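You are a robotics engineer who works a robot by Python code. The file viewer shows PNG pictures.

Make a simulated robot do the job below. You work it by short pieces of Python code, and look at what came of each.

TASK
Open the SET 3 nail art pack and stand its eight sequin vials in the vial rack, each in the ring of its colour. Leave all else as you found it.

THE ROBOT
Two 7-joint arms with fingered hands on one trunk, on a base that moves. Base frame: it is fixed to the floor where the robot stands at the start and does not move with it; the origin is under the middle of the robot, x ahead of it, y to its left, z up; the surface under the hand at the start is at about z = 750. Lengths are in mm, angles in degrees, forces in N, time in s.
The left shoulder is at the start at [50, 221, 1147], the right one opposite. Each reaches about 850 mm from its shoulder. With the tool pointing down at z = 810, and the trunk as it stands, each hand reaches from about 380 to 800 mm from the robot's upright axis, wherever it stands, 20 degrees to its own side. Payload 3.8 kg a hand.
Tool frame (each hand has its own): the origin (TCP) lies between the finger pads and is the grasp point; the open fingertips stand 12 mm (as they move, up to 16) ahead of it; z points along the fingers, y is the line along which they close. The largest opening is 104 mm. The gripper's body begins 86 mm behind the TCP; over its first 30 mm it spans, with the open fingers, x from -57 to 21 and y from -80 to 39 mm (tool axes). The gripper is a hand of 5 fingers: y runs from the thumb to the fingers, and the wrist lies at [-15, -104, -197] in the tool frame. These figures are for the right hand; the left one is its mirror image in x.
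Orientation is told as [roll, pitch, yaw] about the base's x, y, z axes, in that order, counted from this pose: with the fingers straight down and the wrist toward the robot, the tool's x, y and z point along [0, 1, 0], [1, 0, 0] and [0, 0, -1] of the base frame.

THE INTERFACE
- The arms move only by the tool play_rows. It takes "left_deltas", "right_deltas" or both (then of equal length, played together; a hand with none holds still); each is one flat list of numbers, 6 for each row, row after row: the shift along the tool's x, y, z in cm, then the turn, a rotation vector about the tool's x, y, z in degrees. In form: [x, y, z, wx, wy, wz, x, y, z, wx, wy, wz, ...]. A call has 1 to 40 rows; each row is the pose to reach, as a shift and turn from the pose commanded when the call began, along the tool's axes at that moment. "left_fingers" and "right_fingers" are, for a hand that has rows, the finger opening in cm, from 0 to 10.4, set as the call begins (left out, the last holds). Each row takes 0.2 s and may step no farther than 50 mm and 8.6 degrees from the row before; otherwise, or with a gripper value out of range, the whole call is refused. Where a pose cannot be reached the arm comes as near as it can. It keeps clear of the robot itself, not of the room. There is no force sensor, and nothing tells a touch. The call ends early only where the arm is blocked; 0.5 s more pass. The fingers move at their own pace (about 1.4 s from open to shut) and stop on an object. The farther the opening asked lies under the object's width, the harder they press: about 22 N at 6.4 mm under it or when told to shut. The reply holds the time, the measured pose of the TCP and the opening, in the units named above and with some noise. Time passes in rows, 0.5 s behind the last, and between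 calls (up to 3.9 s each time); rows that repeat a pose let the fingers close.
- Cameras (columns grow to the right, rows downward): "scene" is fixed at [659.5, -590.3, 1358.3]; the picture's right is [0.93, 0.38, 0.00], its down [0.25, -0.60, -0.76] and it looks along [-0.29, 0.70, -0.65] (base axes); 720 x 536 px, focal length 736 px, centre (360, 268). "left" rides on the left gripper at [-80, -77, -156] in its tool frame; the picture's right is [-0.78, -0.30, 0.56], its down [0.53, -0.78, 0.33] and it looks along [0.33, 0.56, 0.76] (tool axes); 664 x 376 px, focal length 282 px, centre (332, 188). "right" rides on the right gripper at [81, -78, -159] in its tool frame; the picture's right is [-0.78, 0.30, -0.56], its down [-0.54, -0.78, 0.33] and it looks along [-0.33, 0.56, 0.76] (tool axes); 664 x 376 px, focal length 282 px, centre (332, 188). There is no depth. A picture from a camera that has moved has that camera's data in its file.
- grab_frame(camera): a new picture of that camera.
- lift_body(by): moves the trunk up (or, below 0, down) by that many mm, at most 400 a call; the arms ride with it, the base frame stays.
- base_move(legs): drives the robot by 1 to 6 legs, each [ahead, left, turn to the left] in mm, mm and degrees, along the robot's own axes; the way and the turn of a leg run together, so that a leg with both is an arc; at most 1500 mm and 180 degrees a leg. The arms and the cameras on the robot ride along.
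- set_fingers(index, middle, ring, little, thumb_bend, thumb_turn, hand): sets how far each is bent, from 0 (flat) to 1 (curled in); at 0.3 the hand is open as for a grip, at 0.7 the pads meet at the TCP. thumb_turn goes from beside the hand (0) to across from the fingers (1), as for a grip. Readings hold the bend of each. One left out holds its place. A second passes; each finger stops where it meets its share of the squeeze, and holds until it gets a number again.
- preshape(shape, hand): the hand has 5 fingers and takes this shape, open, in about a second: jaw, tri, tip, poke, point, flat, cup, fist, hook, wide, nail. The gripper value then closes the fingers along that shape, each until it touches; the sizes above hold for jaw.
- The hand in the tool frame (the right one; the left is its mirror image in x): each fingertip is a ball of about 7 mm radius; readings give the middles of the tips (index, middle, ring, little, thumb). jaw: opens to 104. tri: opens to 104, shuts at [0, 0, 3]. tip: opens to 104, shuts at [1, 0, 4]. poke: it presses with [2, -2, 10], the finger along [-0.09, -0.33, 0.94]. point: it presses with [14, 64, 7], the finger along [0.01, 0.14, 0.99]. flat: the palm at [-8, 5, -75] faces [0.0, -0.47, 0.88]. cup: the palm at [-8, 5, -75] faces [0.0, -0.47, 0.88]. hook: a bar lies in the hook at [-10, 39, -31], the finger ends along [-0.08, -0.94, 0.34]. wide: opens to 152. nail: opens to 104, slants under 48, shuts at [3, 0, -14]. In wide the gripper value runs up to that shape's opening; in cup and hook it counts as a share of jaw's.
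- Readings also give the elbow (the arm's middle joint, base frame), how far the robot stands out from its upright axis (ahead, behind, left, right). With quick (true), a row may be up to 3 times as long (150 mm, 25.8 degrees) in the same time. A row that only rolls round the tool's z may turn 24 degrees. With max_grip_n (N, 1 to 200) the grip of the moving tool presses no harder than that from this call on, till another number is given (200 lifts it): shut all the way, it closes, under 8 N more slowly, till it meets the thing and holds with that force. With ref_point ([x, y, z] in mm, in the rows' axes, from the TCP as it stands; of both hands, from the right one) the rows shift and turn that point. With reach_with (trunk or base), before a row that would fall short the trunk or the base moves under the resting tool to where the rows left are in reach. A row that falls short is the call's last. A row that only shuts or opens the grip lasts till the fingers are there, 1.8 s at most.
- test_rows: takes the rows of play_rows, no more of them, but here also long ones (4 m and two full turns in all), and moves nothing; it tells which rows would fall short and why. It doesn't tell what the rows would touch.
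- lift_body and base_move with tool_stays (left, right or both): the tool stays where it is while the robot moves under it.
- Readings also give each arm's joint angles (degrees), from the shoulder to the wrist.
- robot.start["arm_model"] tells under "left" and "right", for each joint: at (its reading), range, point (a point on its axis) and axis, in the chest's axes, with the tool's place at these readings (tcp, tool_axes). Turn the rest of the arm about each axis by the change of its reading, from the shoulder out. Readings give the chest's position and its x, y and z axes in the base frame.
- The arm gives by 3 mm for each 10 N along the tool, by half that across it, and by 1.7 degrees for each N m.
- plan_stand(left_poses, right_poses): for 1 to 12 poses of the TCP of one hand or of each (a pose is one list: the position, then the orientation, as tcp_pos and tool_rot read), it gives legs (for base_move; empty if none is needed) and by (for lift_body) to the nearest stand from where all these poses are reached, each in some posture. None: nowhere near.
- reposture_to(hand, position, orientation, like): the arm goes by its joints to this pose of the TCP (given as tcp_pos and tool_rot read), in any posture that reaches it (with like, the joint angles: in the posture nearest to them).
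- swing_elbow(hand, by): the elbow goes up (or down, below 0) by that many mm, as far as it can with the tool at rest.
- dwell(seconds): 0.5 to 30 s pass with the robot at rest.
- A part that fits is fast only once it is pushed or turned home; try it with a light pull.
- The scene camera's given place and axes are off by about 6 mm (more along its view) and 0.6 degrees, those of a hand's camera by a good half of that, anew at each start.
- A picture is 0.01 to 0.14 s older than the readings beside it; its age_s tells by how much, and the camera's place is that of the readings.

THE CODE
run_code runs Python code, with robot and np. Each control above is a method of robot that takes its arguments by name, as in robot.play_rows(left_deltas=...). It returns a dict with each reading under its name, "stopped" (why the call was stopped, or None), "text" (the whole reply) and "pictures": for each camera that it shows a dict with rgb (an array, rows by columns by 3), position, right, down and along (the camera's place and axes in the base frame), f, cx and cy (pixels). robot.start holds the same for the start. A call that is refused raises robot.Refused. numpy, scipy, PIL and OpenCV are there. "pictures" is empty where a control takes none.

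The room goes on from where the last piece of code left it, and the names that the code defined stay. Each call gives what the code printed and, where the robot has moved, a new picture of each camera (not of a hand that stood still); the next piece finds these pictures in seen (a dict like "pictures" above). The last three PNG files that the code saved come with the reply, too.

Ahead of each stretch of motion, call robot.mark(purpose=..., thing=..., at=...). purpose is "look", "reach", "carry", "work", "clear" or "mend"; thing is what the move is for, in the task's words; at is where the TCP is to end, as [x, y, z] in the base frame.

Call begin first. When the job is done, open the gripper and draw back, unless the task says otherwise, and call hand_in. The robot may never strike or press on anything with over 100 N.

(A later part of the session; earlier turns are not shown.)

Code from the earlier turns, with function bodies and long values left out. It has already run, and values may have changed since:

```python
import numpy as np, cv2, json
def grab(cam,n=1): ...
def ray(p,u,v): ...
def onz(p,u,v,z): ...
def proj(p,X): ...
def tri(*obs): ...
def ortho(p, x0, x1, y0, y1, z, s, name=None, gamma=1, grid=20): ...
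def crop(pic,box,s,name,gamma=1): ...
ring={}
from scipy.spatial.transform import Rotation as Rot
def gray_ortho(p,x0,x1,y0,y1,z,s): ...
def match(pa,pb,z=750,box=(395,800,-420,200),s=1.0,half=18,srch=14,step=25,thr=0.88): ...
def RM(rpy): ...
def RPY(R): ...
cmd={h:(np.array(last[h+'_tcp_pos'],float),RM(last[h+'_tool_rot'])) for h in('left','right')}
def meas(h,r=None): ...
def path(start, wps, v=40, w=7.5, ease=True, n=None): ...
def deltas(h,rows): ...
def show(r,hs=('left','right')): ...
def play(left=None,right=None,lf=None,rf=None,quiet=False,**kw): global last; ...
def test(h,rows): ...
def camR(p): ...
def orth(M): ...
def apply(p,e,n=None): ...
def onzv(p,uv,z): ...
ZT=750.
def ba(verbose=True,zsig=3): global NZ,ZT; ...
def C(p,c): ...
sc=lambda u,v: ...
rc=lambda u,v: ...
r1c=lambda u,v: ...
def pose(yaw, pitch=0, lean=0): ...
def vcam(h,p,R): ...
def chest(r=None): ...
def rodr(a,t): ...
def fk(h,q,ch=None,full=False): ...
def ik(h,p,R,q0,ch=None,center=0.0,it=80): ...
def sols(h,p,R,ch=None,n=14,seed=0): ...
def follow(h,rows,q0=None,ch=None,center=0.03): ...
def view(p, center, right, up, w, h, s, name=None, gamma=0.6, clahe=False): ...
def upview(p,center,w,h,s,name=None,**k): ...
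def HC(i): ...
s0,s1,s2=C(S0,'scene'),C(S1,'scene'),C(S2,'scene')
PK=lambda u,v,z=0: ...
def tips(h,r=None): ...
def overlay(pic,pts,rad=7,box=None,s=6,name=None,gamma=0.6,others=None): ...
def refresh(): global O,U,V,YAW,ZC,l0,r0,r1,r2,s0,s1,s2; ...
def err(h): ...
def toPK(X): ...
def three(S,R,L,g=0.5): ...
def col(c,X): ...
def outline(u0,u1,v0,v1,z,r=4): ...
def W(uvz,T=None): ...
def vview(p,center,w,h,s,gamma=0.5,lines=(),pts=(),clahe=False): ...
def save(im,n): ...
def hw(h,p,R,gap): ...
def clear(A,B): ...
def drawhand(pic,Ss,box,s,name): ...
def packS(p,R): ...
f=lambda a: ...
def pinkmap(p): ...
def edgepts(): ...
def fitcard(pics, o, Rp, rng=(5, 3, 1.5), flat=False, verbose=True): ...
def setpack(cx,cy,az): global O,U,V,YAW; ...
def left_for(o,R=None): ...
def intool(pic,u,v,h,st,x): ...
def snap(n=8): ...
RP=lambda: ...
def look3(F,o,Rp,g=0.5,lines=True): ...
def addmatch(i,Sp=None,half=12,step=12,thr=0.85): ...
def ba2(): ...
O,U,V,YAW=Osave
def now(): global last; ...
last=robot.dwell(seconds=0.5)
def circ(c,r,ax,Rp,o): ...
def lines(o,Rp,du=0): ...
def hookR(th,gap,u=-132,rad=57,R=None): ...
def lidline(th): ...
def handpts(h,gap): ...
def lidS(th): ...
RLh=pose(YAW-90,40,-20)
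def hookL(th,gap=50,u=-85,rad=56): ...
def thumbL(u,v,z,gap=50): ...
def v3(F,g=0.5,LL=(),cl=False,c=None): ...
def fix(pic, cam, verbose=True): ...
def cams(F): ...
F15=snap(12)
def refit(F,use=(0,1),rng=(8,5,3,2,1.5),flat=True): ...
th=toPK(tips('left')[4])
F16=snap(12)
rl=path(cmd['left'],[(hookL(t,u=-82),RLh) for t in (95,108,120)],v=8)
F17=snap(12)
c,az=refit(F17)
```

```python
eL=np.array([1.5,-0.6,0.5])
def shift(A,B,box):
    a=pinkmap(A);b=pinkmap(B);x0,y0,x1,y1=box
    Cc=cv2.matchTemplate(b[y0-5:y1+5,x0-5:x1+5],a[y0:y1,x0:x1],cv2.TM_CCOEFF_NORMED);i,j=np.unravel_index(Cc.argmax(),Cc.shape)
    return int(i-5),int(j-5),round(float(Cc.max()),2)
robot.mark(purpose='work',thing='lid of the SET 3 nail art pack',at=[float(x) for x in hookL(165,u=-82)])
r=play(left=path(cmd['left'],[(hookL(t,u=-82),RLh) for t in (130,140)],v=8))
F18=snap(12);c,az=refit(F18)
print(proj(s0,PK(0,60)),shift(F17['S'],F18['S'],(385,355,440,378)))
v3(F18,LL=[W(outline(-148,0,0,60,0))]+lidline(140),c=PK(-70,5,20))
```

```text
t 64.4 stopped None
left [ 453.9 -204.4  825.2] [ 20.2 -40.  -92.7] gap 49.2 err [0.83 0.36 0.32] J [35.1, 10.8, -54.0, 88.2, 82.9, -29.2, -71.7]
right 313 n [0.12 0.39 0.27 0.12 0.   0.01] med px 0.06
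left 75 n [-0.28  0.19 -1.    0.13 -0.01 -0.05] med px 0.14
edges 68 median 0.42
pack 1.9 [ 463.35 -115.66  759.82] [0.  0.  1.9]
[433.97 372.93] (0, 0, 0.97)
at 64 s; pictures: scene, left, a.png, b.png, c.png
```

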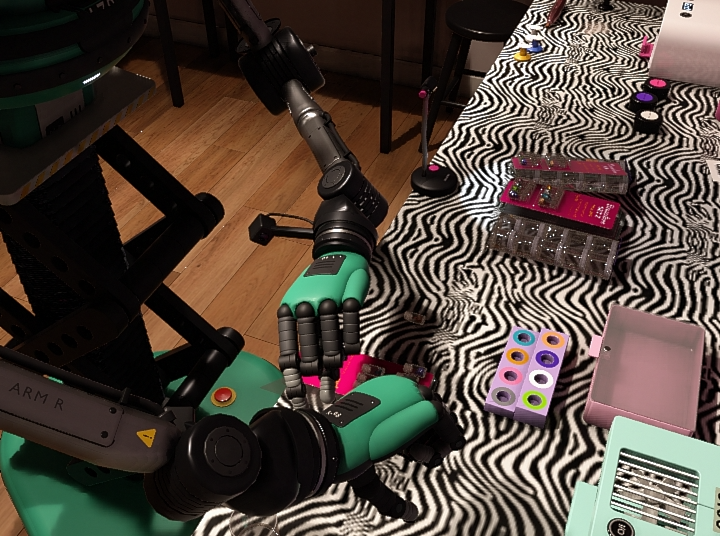

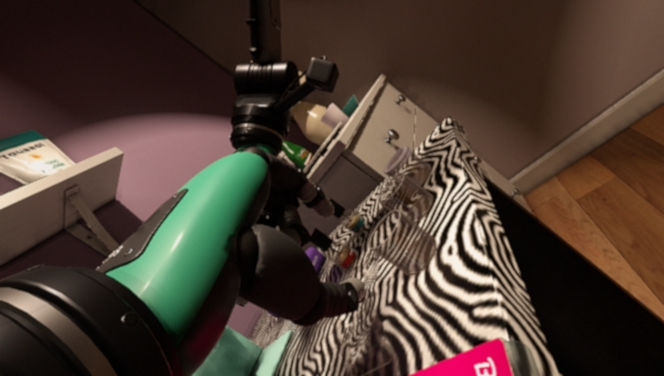

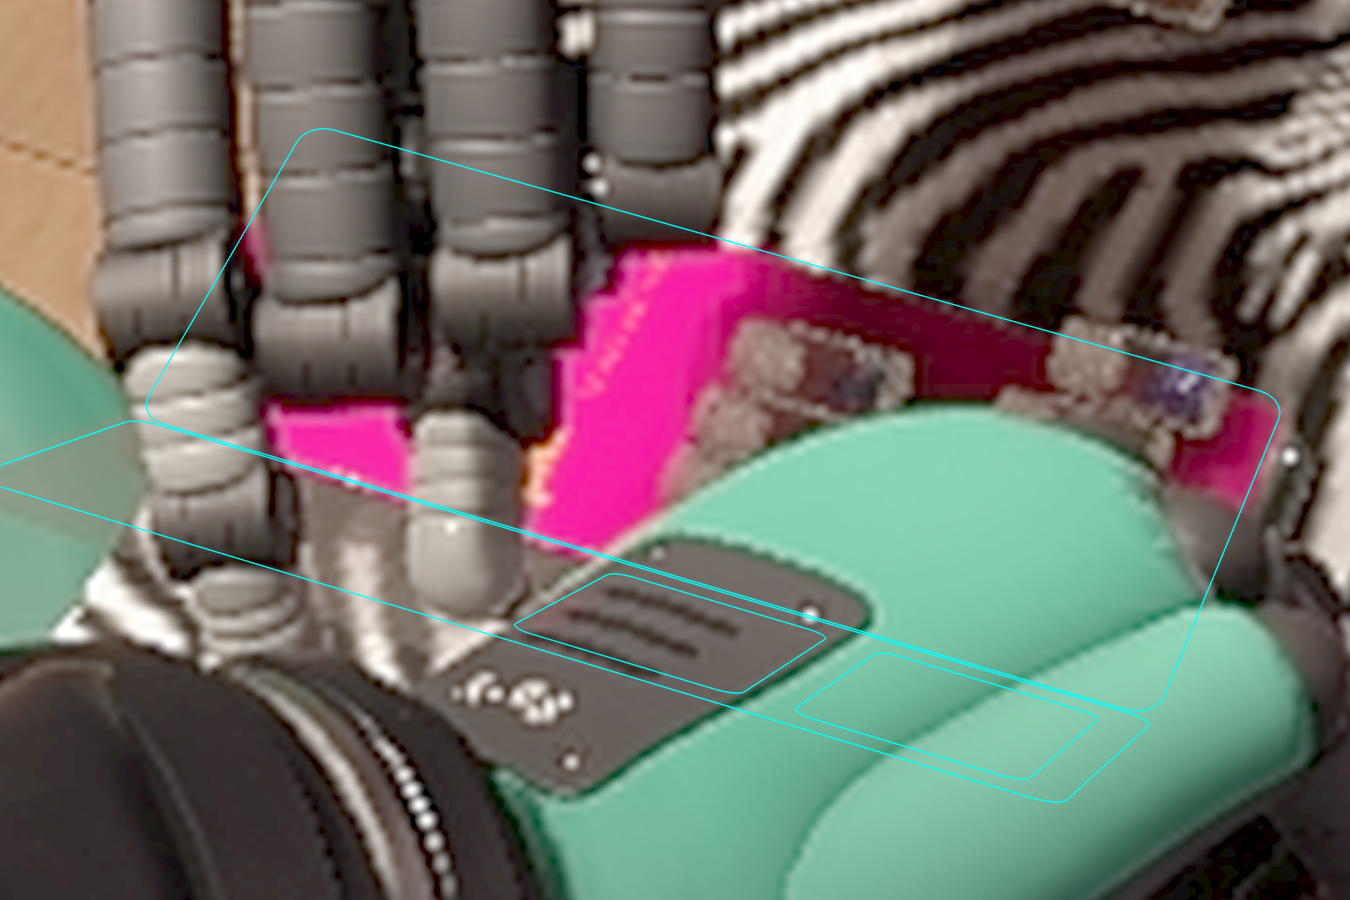

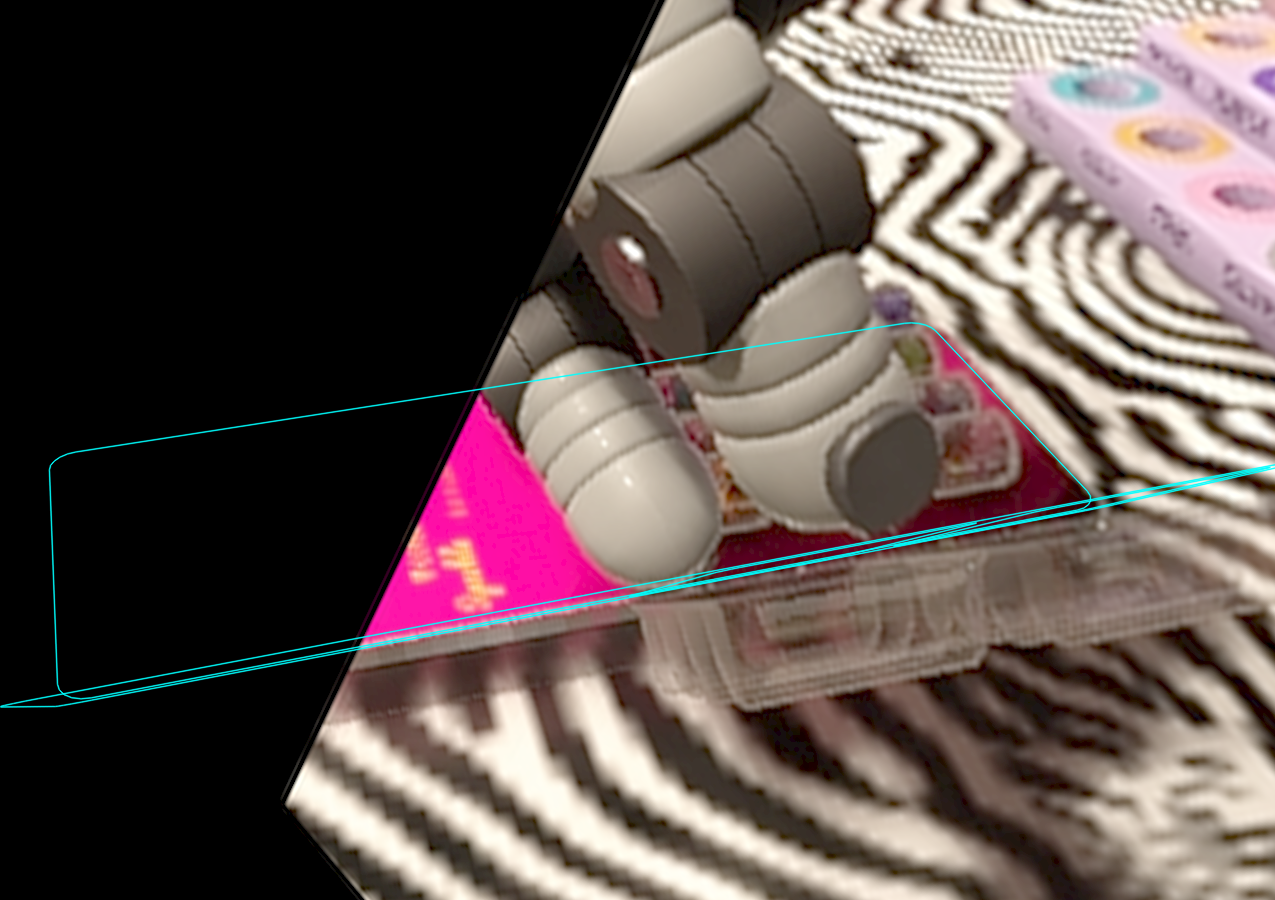

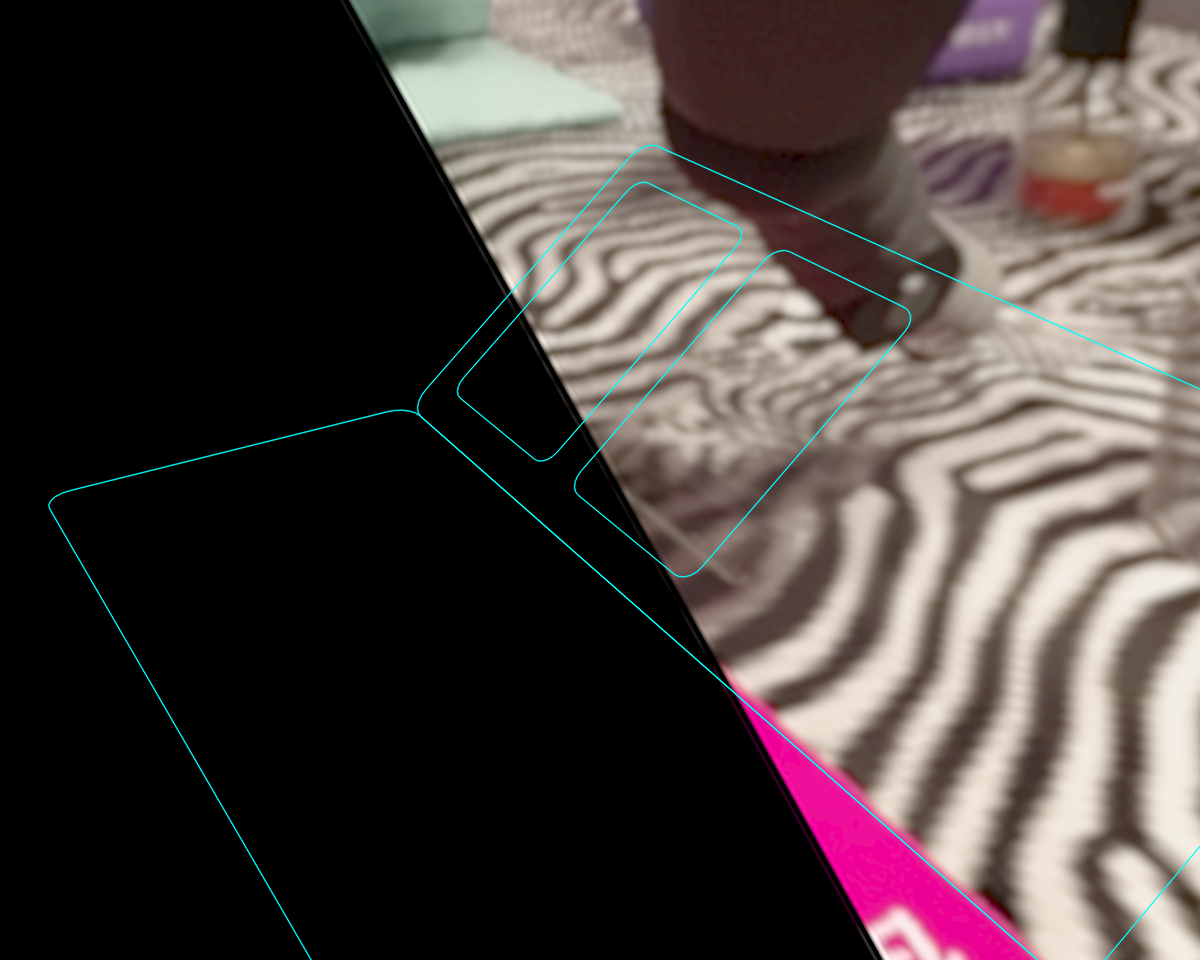

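```python
import inspect
F19=snap(4)
print(F19.keys())
```

```text
dict_keys(['S', 'R', 'L', 'st'])
at 64 s; pictures: none, as the robot has not moved
```

```python
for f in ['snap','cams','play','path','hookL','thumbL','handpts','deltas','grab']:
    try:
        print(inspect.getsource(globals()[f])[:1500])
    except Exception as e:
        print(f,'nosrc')
s,r_,l=cams(F19)
crop(s,(0,0,720,536),2,'a.png',0.7);crop(r_,(0,0,664,376),2,'b.png',0.7);crop(l,(0,0,664,376),2,'c.png',0.7)
show(last);print(cmd)
```

```text
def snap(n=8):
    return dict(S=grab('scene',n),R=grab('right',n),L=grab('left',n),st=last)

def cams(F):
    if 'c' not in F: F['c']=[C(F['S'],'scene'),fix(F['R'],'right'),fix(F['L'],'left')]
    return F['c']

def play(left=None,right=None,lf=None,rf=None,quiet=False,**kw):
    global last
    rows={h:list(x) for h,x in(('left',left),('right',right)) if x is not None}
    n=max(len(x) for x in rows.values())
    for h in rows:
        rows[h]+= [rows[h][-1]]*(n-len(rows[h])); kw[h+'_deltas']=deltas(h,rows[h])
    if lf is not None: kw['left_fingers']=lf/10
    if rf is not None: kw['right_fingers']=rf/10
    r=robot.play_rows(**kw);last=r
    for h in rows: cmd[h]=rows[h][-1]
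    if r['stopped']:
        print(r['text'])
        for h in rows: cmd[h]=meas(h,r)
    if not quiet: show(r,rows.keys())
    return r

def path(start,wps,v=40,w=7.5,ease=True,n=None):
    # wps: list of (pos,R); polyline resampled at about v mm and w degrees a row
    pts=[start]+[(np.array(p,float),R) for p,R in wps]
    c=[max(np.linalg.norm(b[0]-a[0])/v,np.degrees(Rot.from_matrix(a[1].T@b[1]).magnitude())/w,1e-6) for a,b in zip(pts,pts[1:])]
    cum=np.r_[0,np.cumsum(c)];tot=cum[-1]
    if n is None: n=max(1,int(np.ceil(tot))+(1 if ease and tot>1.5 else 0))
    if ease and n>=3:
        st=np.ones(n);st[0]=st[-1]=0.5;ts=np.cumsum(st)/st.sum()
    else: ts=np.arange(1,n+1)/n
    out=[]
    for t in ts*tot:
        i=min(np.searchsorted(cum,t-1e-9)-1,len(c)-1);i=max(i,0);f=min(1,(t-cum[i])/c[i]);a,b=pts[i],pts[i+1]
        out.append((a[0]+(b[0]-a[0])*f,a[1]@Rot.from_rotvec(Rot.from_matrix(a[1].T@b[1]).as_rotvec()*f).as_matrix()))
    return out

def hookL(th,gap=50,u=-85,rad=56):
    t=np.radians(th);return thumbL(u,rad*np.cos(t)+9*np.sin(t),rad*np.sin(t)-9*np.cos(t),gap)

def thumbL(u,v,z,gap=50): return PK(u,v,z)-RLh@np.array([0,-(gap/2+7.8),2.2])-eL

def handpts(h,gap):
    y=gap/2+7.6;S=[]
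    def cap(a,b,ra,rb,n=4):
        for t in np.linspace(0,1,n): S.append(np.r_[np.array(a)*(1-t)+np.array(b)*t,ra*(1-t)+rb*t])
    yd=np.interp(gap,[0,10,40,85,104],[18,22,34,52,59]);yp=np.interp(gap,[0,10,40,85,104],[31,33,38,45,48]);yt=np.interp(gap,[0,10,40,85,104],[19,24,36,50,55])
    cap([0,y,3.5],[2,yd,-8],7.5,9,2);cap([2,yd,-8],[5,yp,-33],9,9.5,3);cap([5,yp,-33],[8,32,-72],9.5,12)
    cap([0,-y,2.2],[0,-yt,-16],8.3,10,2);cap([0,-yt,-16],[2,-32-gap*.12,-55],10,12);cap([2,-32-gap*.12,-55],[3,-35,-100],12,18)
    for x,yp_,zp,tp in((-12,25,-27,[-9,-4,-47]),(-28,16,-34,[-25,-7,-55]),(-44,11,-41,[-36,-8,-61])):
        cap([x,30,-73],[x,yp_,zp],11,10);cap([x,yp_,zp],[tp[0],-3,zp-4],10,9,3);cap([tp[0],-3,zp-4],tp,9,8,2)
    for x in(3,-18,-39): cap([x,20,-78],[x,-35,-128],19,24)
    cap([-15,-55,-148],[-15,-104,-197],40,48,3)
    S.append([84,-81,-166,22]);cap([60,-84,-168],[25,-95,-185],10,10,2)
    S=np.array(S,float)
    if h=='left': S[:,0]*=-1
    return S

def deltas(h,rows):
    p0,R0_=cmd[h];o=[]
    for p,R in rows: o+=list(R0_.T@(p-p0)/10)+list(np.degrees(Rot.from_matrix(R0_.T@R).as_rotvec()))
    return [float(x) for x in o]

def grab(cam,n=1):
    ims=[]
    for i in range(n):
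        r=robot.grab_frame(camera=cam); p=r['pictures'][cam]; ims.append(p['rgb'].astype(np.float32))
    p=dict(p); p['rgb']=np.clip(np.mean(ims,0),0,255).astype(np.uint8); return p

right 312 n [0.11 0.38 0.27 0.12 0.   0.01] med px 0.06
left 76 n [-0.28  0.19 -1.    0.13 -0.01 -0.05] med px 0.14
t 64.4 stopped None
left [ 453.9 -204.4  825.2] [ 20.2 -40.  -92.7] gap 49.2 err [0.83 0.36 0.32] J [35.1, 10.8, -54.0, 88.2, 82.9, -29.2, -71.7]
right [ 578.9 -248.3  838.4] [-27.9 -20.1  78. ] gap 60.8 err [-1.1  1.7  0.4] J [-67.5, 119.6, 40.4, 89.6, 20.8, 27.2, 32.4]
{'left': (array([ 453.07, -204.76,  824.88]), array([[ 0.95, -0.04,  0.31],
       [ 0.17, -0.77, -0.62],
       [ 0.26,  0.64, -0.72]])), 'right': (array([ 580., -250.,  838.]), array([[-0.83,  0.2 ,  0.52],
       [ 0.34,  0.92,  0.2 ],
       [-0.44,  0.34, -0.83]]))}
at 64 s; pictures: a.png, b.png, c.png
```

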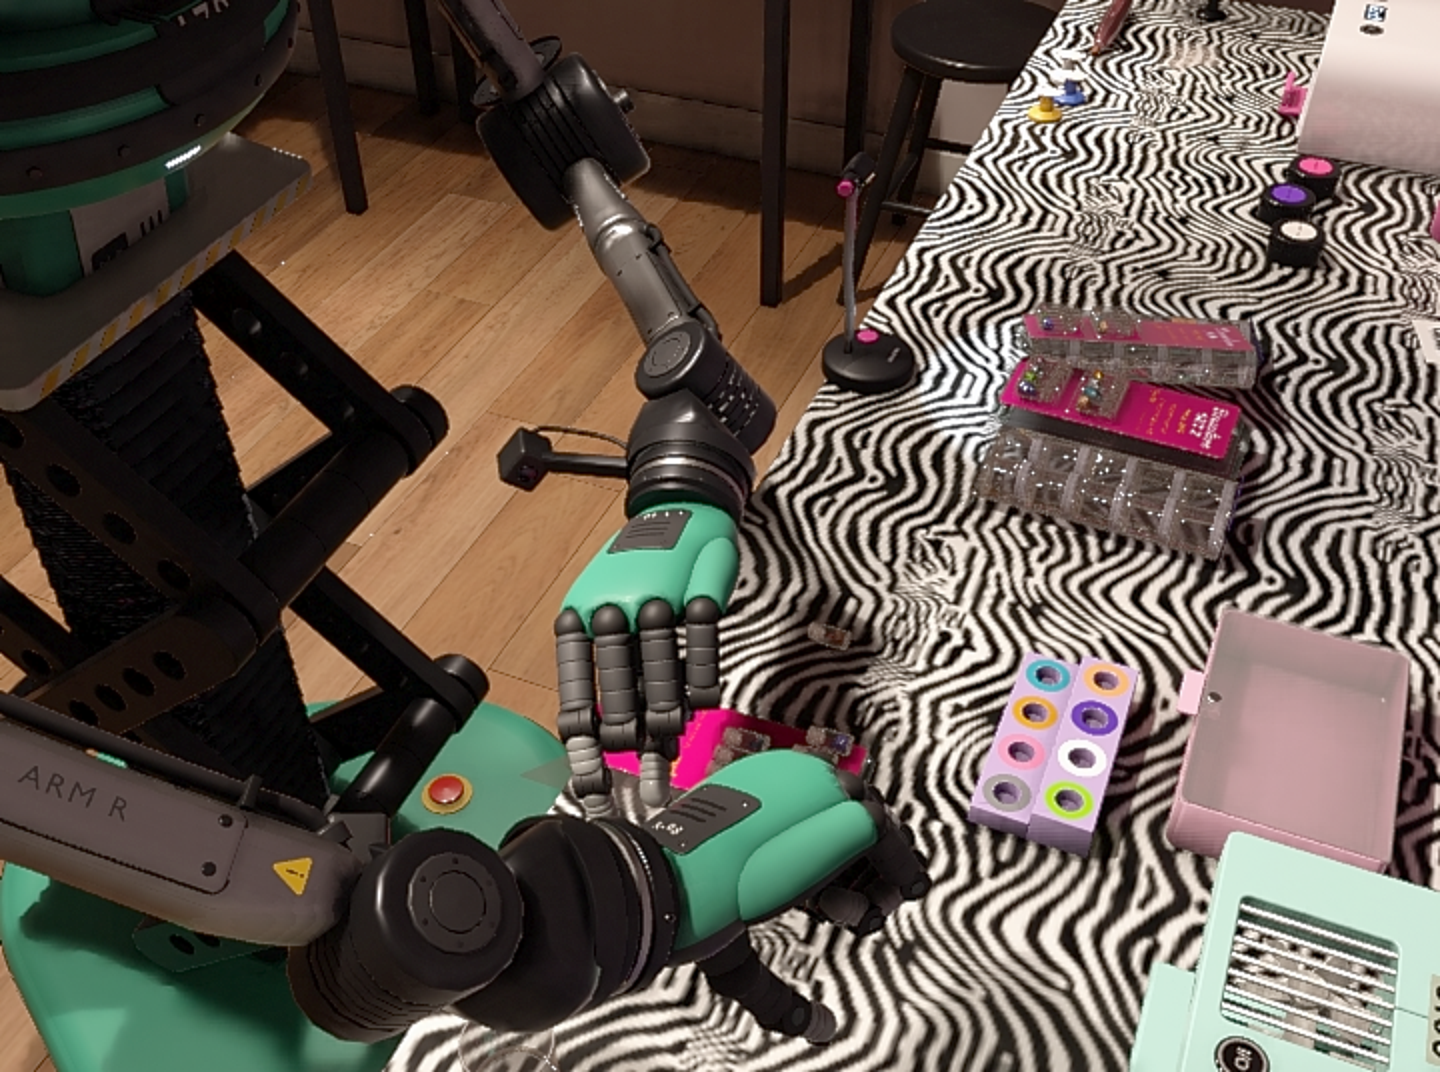

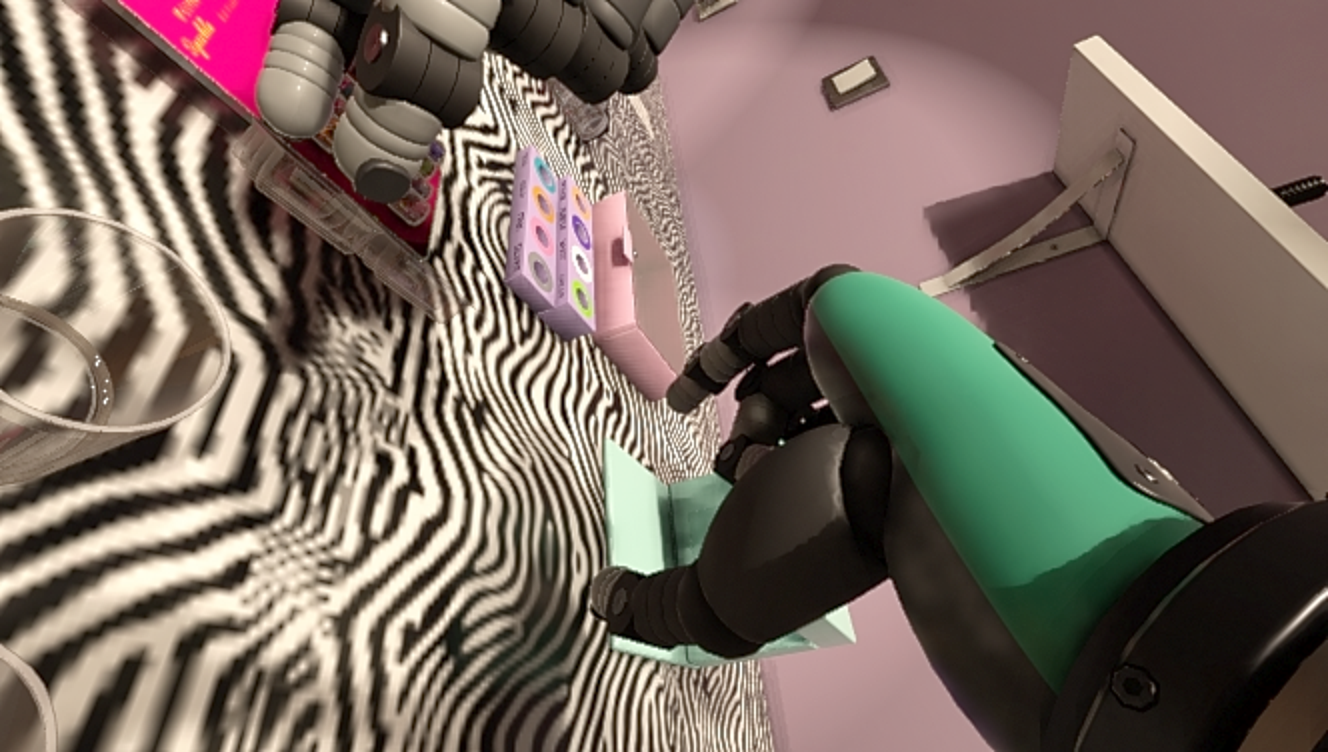

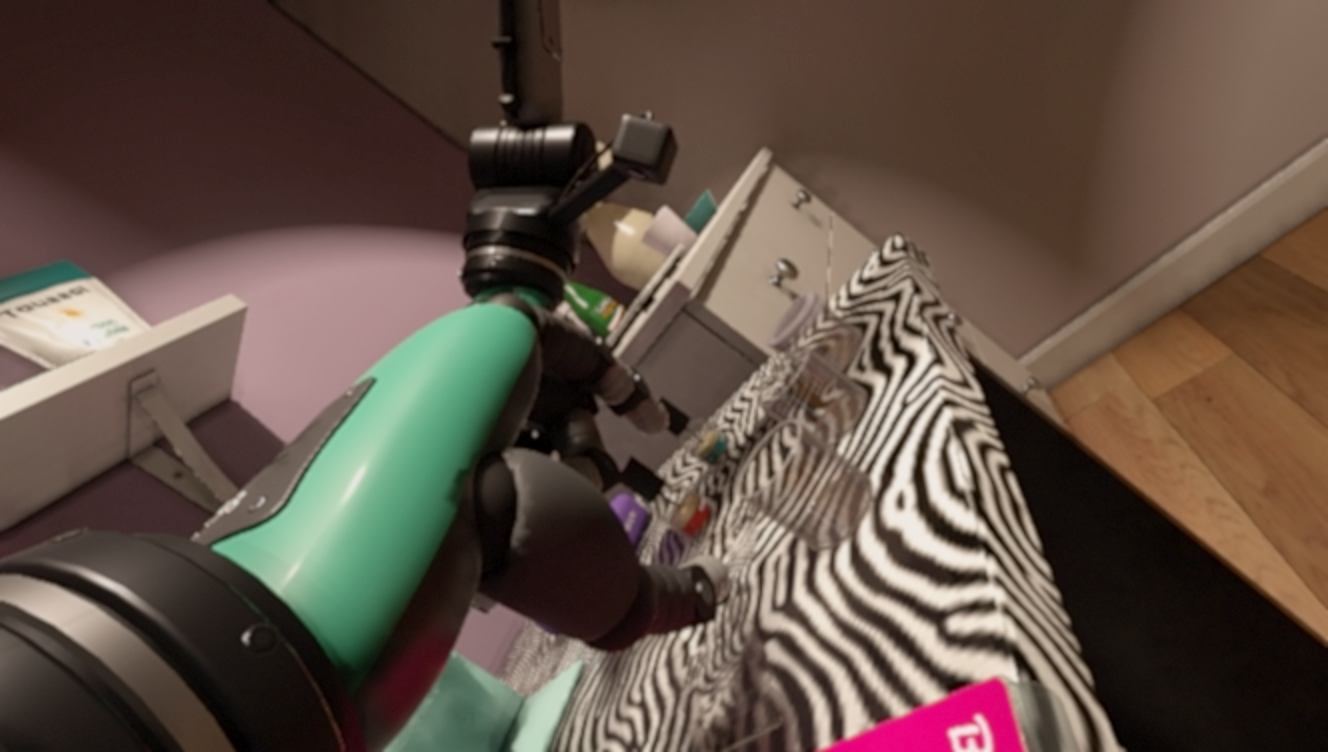

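```python
camT={'right':(np.array([81,-78,-159.]),np.array([[-0.78,0.30,-0.56],[-0.54,-0.78,0.33],[-0.33,0.56,0.76]])),
      'left':(np.array([-80,-77,-156.]),np.array([[-0.78,-0.30,0.56],[0.53,-0.78,0.33],[0.33,0.56,0.76]]))}
def vcam(h,p,R):
    c,A=camT[h];return dict(position=p+R@c,right=R@A[0],down=R@A[1],along=R@A[2],f=282.,cx=332.,cy=188.)
def losclear(o,X,S):
    # smallest clearance of the sight lines o->X to spheres S
    out=[]
    for x in np.atleast_2d(X):
        d=x-o;L=np.linalg.norm(d);d/=L;t=np.clip((S[:,:3]-o)@d,25,L)
        out.append((np.linalg.norm(S[:,:3]-o-t[:,None]*d,axis=1)-S[:,3]).min())
    return np.array(out)
def armpts(h,q):
    pp,RR,pts,axs=fk(h,q,None,True);el=pts[3];wr=pts[5];S=[]
    for t in np.linspace(0,1,8): S.append(np.r_[el*(1-t)+wr*t,52])
    return np.array(S)
T_pack=np.array([PK(u,v,5) for u in(-80,-5) for v in(0,60)]);T_rack=np.array([v_+[0,0,z] for v_ in map(np.array,ring.values()) for z in (0,25)])
T_or=np.array([[488,-9,754.]])
obs=np.array([[449,-247,770,25],[447,-315,770,25],[575,-330,795,18],[575,-410,795,18],[575,-330,770,22],[575,-410,770,22]]+[[735,y,800,45] for y in range(-400,-170,30)],float)
sc=cams(F19)[0]['position']
rg=np.random.default_rng(1);res=[]
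import time;t0=time.time()
for i in range(4000):
    p=np.array([rg.uniform(520,680),rg.uniform(-400,-200),rg.uniform(820,950)]);a=(rg.uniform(60,115),rg.uniform(-10,40),rg.uniform(0,50));R=pose(*a)
    H=hw('right',p,R,61)
    if clear(H,obs)<20: continue
    lc=losclear(sc,np.vstack([T_pack,T_rack]),H).min()
    if lc<12: continue
    c=vcam('right',p,R);X=np.vstack([T_pack,T_rack]);uv=proj(c,X)
    if not((uv[:,0]>10).all() and (uv[:,0]<654).all() and (uv[:,1]>10).all() and (uv[:,1]<366).all()): continue
    if losclear(c['position'],X,H[:-3]).min()<5: continue
    res.append((np.linalg.norm(c['position']-[628,-45,775]),np.linalg.norm(c['position']-T_pack.mean(0)),p,a,lc,c['position']))
print(len(res),time.time()-t0)
res.sort(key=lambda a:a[0]+0.5*a[1]);k=0
for d1,d2,p,a,lc,cp in res[:60]:
    rows=path(cmd['right'],[(p,pose(*a))]);q,w_,mg=follow('right',rows)
    la=losclear(sc,np.vstack([T_pack,T_rack]),armpts('right',q)).min()
    if w_<1.5: print(round(d1),round(d2),p.round(),np.round(a),round(lc),round(la),cp.round(),q.round(),round(mg));k+=1
    if k>15: break
```

```text
402 15.010274648666382
423 290 [ 523. -289.  823.] [71. 38. 35.] 25 169 [ 337. -345.  841.] [-63. 114.  19.  97.  67.  48. -13.] 2
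434 334 [ 542. -294.  845.] [60. 21.  0.] 14 80 [ 407. -366.  966.] [-53. 127.  16.  84.  28.  43.  58.] 3
444 356 [ 598. -309.  855.] [93. 20. 25.] 19 67 [ 463. -426.  933.] [-66. 137.  20.  60.  32.  65.  31.] 0
455 351 [ 584. -334.  888.] [76. 38. 29.] 25 140 [ 411. -418.  918.] [-62. 119.  25.  76.  45.  57.  24.] 2
452 362 [ 562. -331.  827.] [85.  7. 11.] 37 55 [ 445. -416.  958.] [-60. 136.  19.  67.  13.  55.  52.] 3
457 354 [ 538. -288.  854.] [86. 36. 14.] 12 112 [ 412. -421.  918.] [-66. 133.  16.  67.  42.  74.  33.] 0
457 355 [ 553. -312.  849.] [64. 34.  1.] 33 131 [ 410. -413.  935.] [-65. 127.  20.  70.  40.  62.  47.] 1
457 364 [ 568. -318.  861.] [71. 25.  6.] 24 93 [ 431. -413.  962.] [-61. 129.  22.  69.  28.  58.  52.] 3
465 354 [ 526. -300.  843.] [89. 29. 25.] 23 128 [ 385. -421.  902.] [-61. 122.  22.  79.  30.  59.  25.] 2
464 357 [ 527. -306.  853.] [74. 26. 12.] 16 113 [ 384. -402.  943.] [-54. 120.  19.  84.  25.  50.  43.] 3
465 368 [ 580. -348.  856.] [61. 31.  6.] 52 132 [ 426. -427.  945.] [-64. 127.  20.  67.  39.  57.  48.] 2
466 367 [ 560. -337.  844.] [72. 23. 11.] 45 113 [ 416. -424.  943.] [-60. 126.  20.  72.  27.  54.  46.] 2
472 354 [ 523. -316.  836.] [91. 24. 36.] 35 150 [ 366. -424.  879.] [-58. 115.  21.  86.  29.  51.  12.] 2
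471 359 [ 529. -326.  866.] [78. 17. 27.] 16 119 [ 365. -398.  943.] [-40. 112.  13.  96.  14.  33.  37.] 4
473 359 [ 533. -314.  854.] [97. 36. 38.] 33 163 [ 385. -440.  868.] [-66. 126.  15.  73.  48.  74.   8.] 0
469 368 [ 547. -337.  822.] [88. 11. 20.] 47 92 [ 414. -433.  927.] [-59. 128.  19.  74.  16.  52.  37.] 3
at 64 s; pictures: none, as the robot has not moved
```

```python
RRp=pose(74,28,22);pRp=np.array([560,-320,862.])
rr=path(cmd['right'],[(pRp,RRp)],n=6);test('right',rr)
print(cmd['left'][0],hookL(140,u=-82),hookL(153,u=-82),hookL(165,u=-82))
for th in(153,165): print(clear(hw('left',hookL(th,u=-82),RLh,49),np.vstack([obs,[[449,-247,787,22]]])),clear(hw('left',hookL(th,u=-82),RLh,49),hw('right',pRp,RRp,61)))
print(min(clear(hw('right',p,R,61),obs) for p,R in rr))
```

```text
every row is in reach
right fingertips at the last pose, as now bent (base frame): [[570.0, -287.0, 878.0], [543.0, -341.0, 903.0], [552.0, -353.0, 914.0], [558.0, -361.0, 923.0], [551.0, -351.0, 843.0]]
[ 453.07 -204.76  824.88] [ 453.07 -204.76  824.88] [ 453.34 -213.45  815.43] [ 453.53 -219.4   805.18]
17.73160962466597 110.73423621221232
7.067059337768761 108.61542919914037
15.007988611482986
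at 64 s; pictures: scene
```

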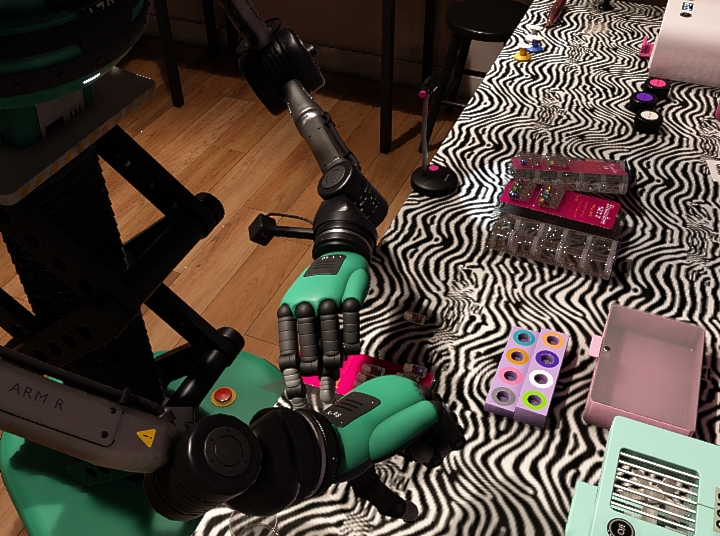

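```python
robot.mark(purpose='work',thing='lid of the SET 3 pack',at=list(hookL(152,u=-82)))
lr=[(hookL(th,u=-82),RLh) for th in(141.5,144,146.5,149,151,152)]
play(left=lr,right=rr)
F20=snap(6);print(shift(F19['S'],F20['S'],(385,355,440,378)))
v3(F20,LL=lidline(155)+[W(outline(-148,0,0,60,0))],c=PK(-70,5,10))
```

```text
t 66.1 stopped None
left [ 455.  -213.2  816.7] [ 20.3 -40.  -92.8] gap 49.2 err [ 1.68 -0.34  0.47] J [35.1, 9.3, -54.6, 85.8, 84.2, -28.4, -74.1]
right [ 558.6 -319.1  862.3] [-22.2 -28.   74.3] gap 60.8 err [-1.4  0.9  0.3] J [-58.7, 115.6, 27.7, 83.0, 26.0, 44.7, 35.5]
(0, 0, 0.78)
right 302 n [-1.42 -0.33  0.07  0.07 -0.04  0.05] med px 0.07
left 58 n [ 0.67  0.25 -1.07  0.12  0.04 -0.02] med px 0.17
at 66 s; pictures: scene, right, left, a.png, b.png, c.png
```

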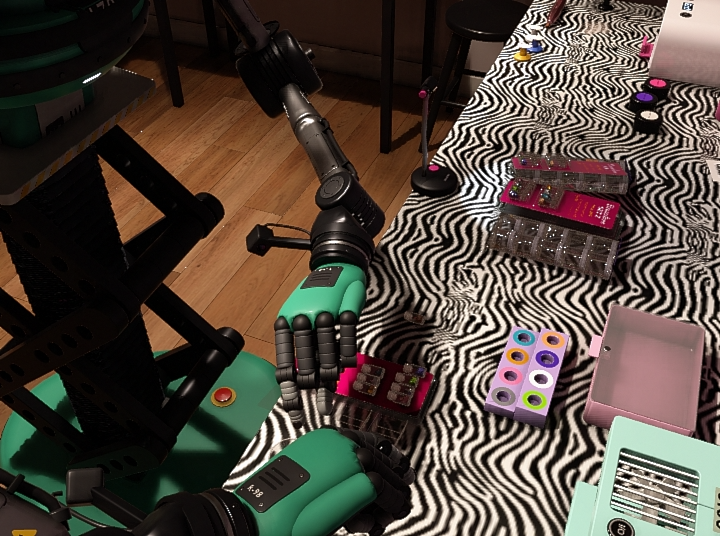

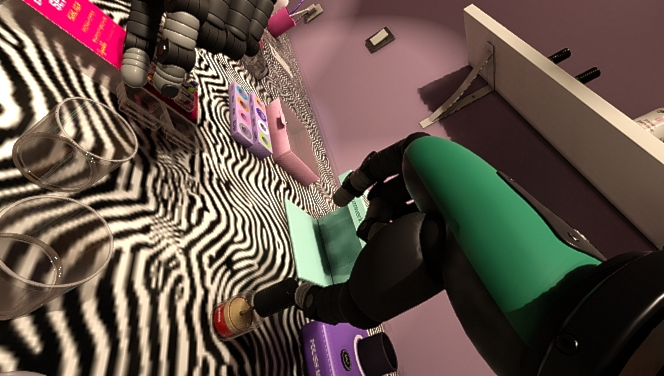

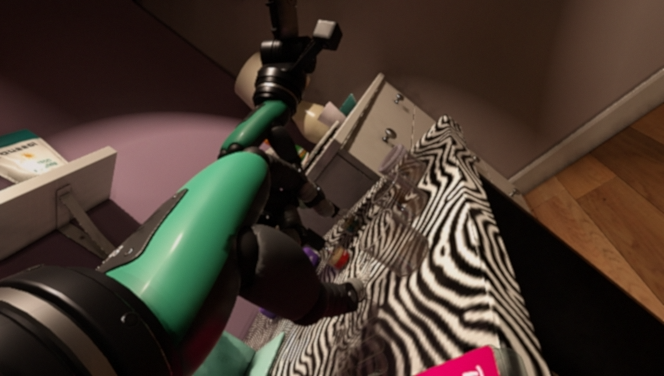

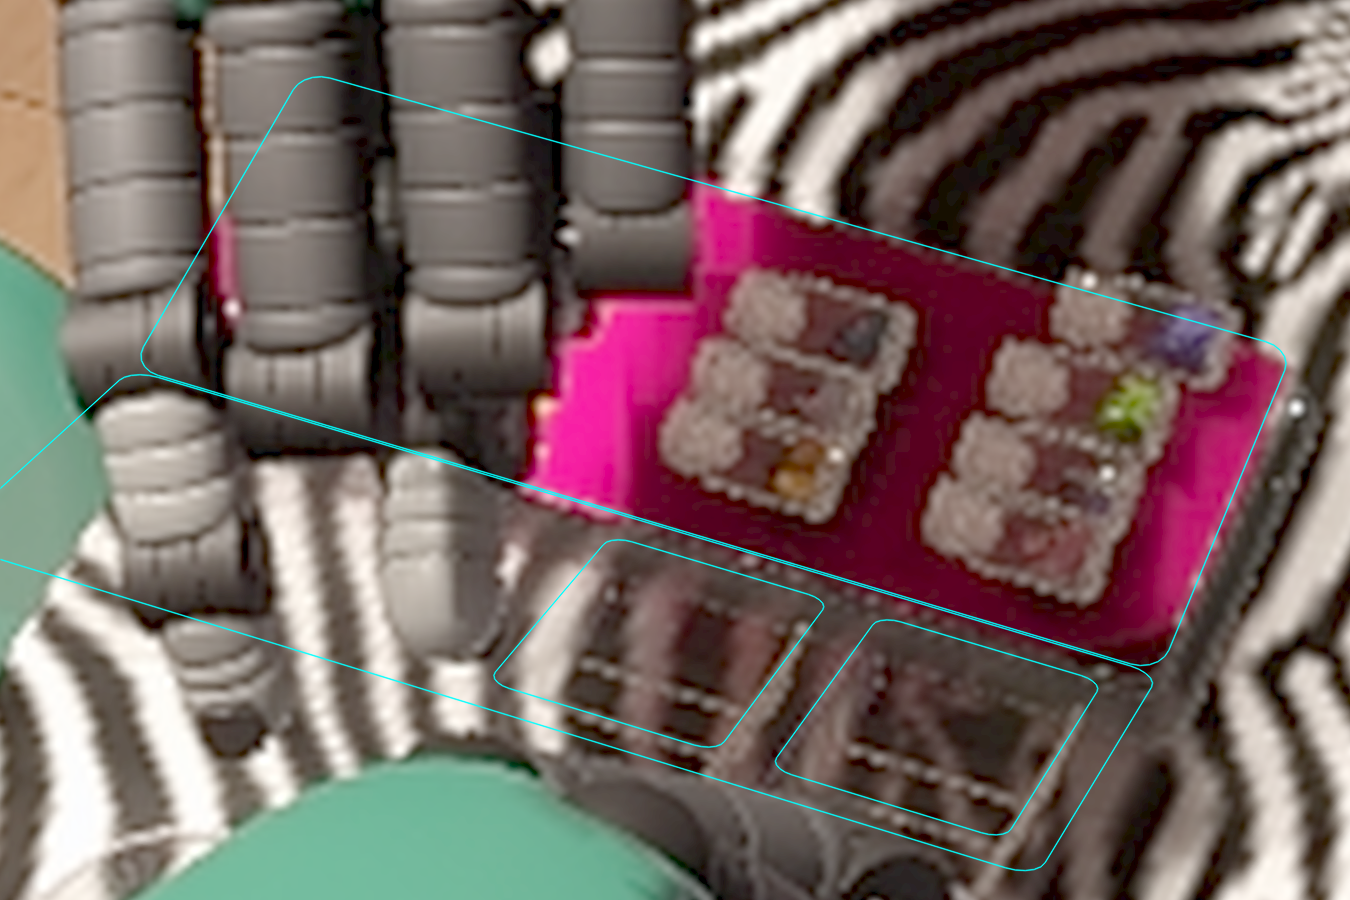

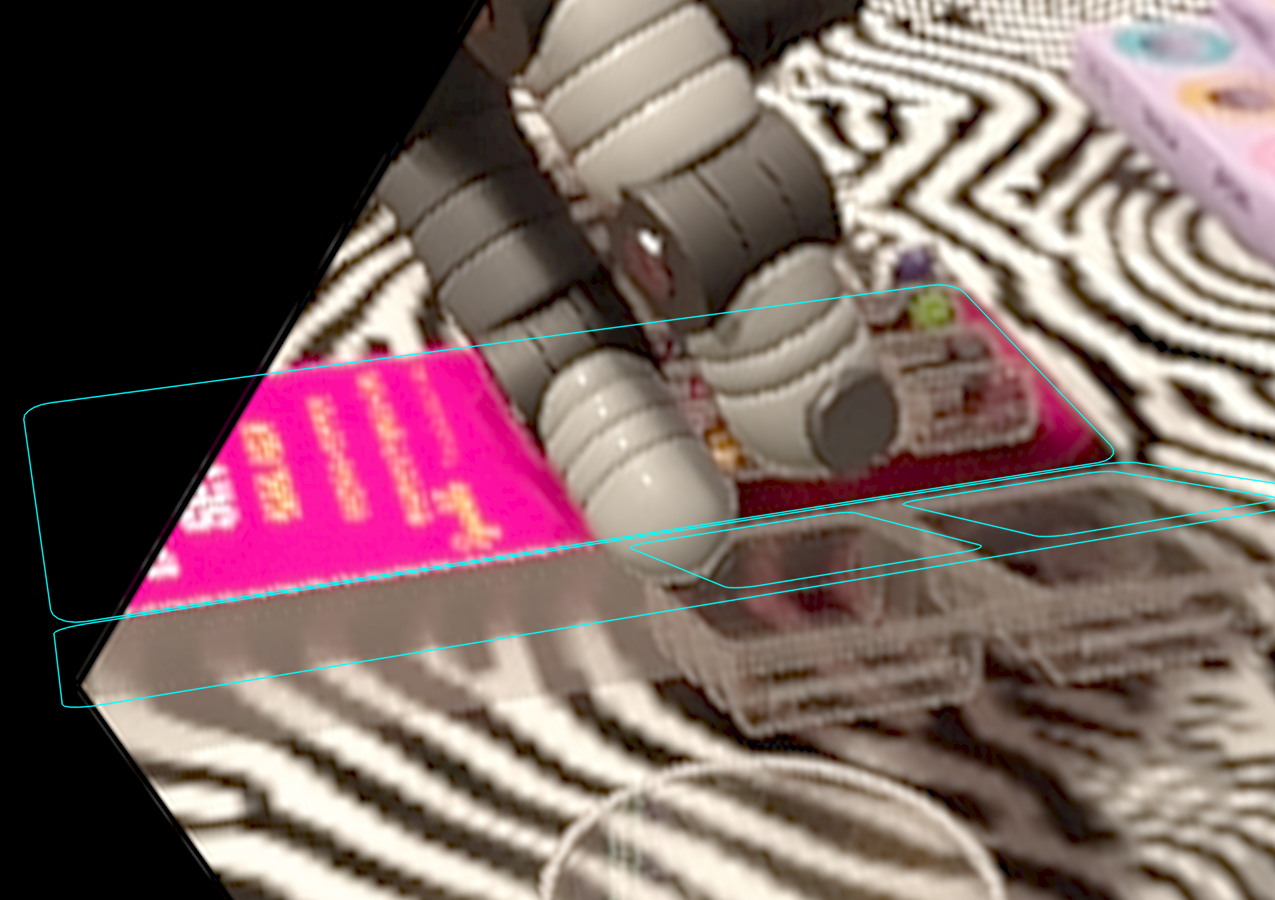

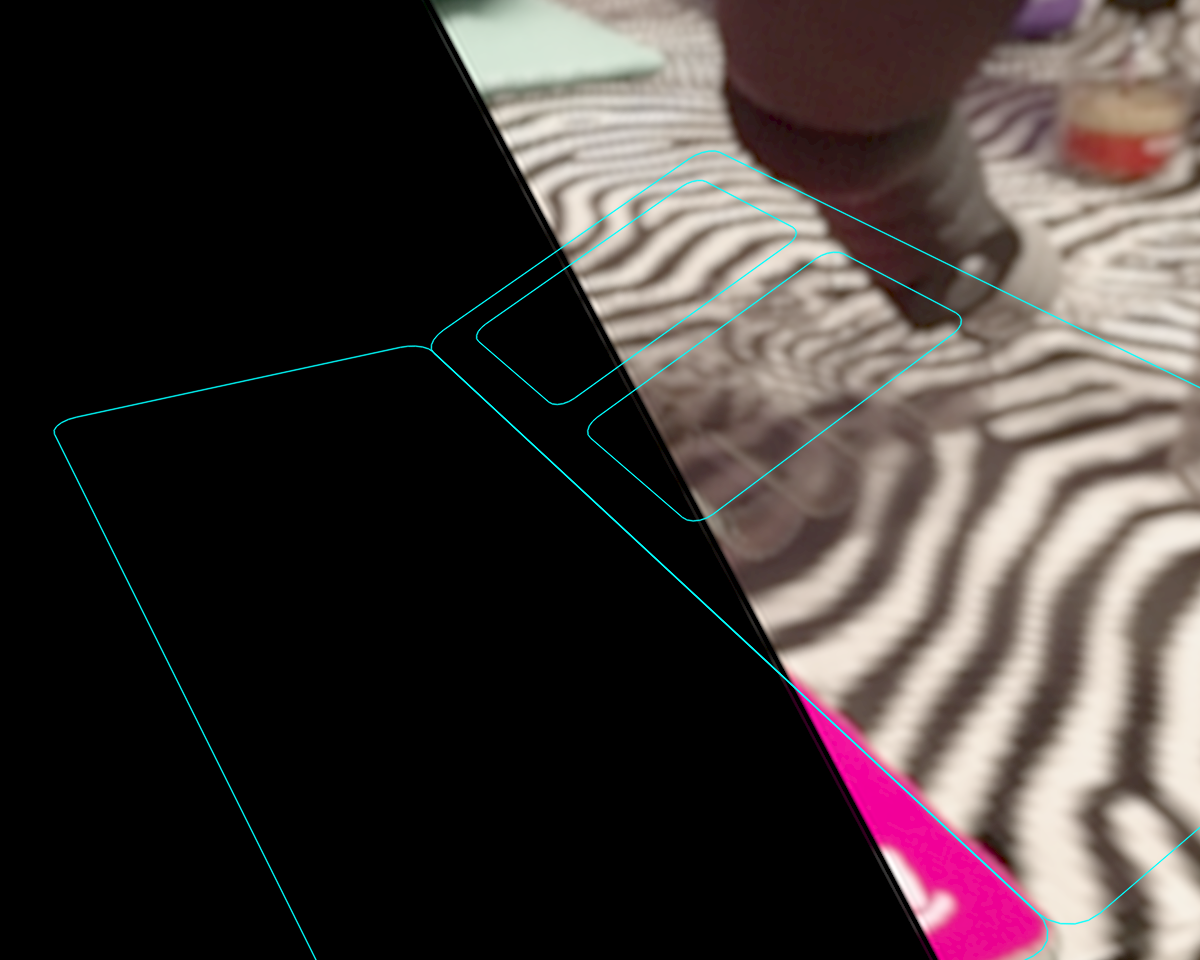

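```python
s,r_,l=cams(F20)
LL=[lidline(t)[0] for t in(165,170,175,180)]
save(vview(r_,PK(-70,-10,5),170,110,7.5,0.5,LL),'a.png')
def top(p,c,w,h,s_,z=None,**k):
    return view(p,c,-V,U,w,h,s_,**k)
def grid(im,c,w,h,s_,step=10):
    im=im.copy();uc,vc,_=toPK(c)
    for v in range(int(np.ceil((vc-w/2)/step))*step,int(vc+w/2),step):
        x=int((w/2-(v-vc))*s_);cv2.line(im,(x,0),(x,12),(0,255,255),1);cv2.putText(im,str(v),(x+2,24),0,0.5,(0,255,255),1)
        for u in range(int(np.ceil((uc-h/2)/step))*step,int(uc+h/2),step):
            y=int((h/2-(u-uc))*s_);cv2.drawMarker(im,(x,y),(0,255,255),0,6,1);cv2.putText(im,str(u),(2,y+4),0,0.5,(0,255,255),1)
    return im
c=PK(-42,30,5.2);save(grid(top(s,c,90,100,10,gamma=0.5),c,90,100,10),'b.png')
c=np.array([488,-9,ZT+5.2]);save(grid(top(s,c,60,60,12,gamma=0.5),c,60,60,12),'c.png')
```

```text
at 66 s; pictures: a.png, b.png, c.png
```

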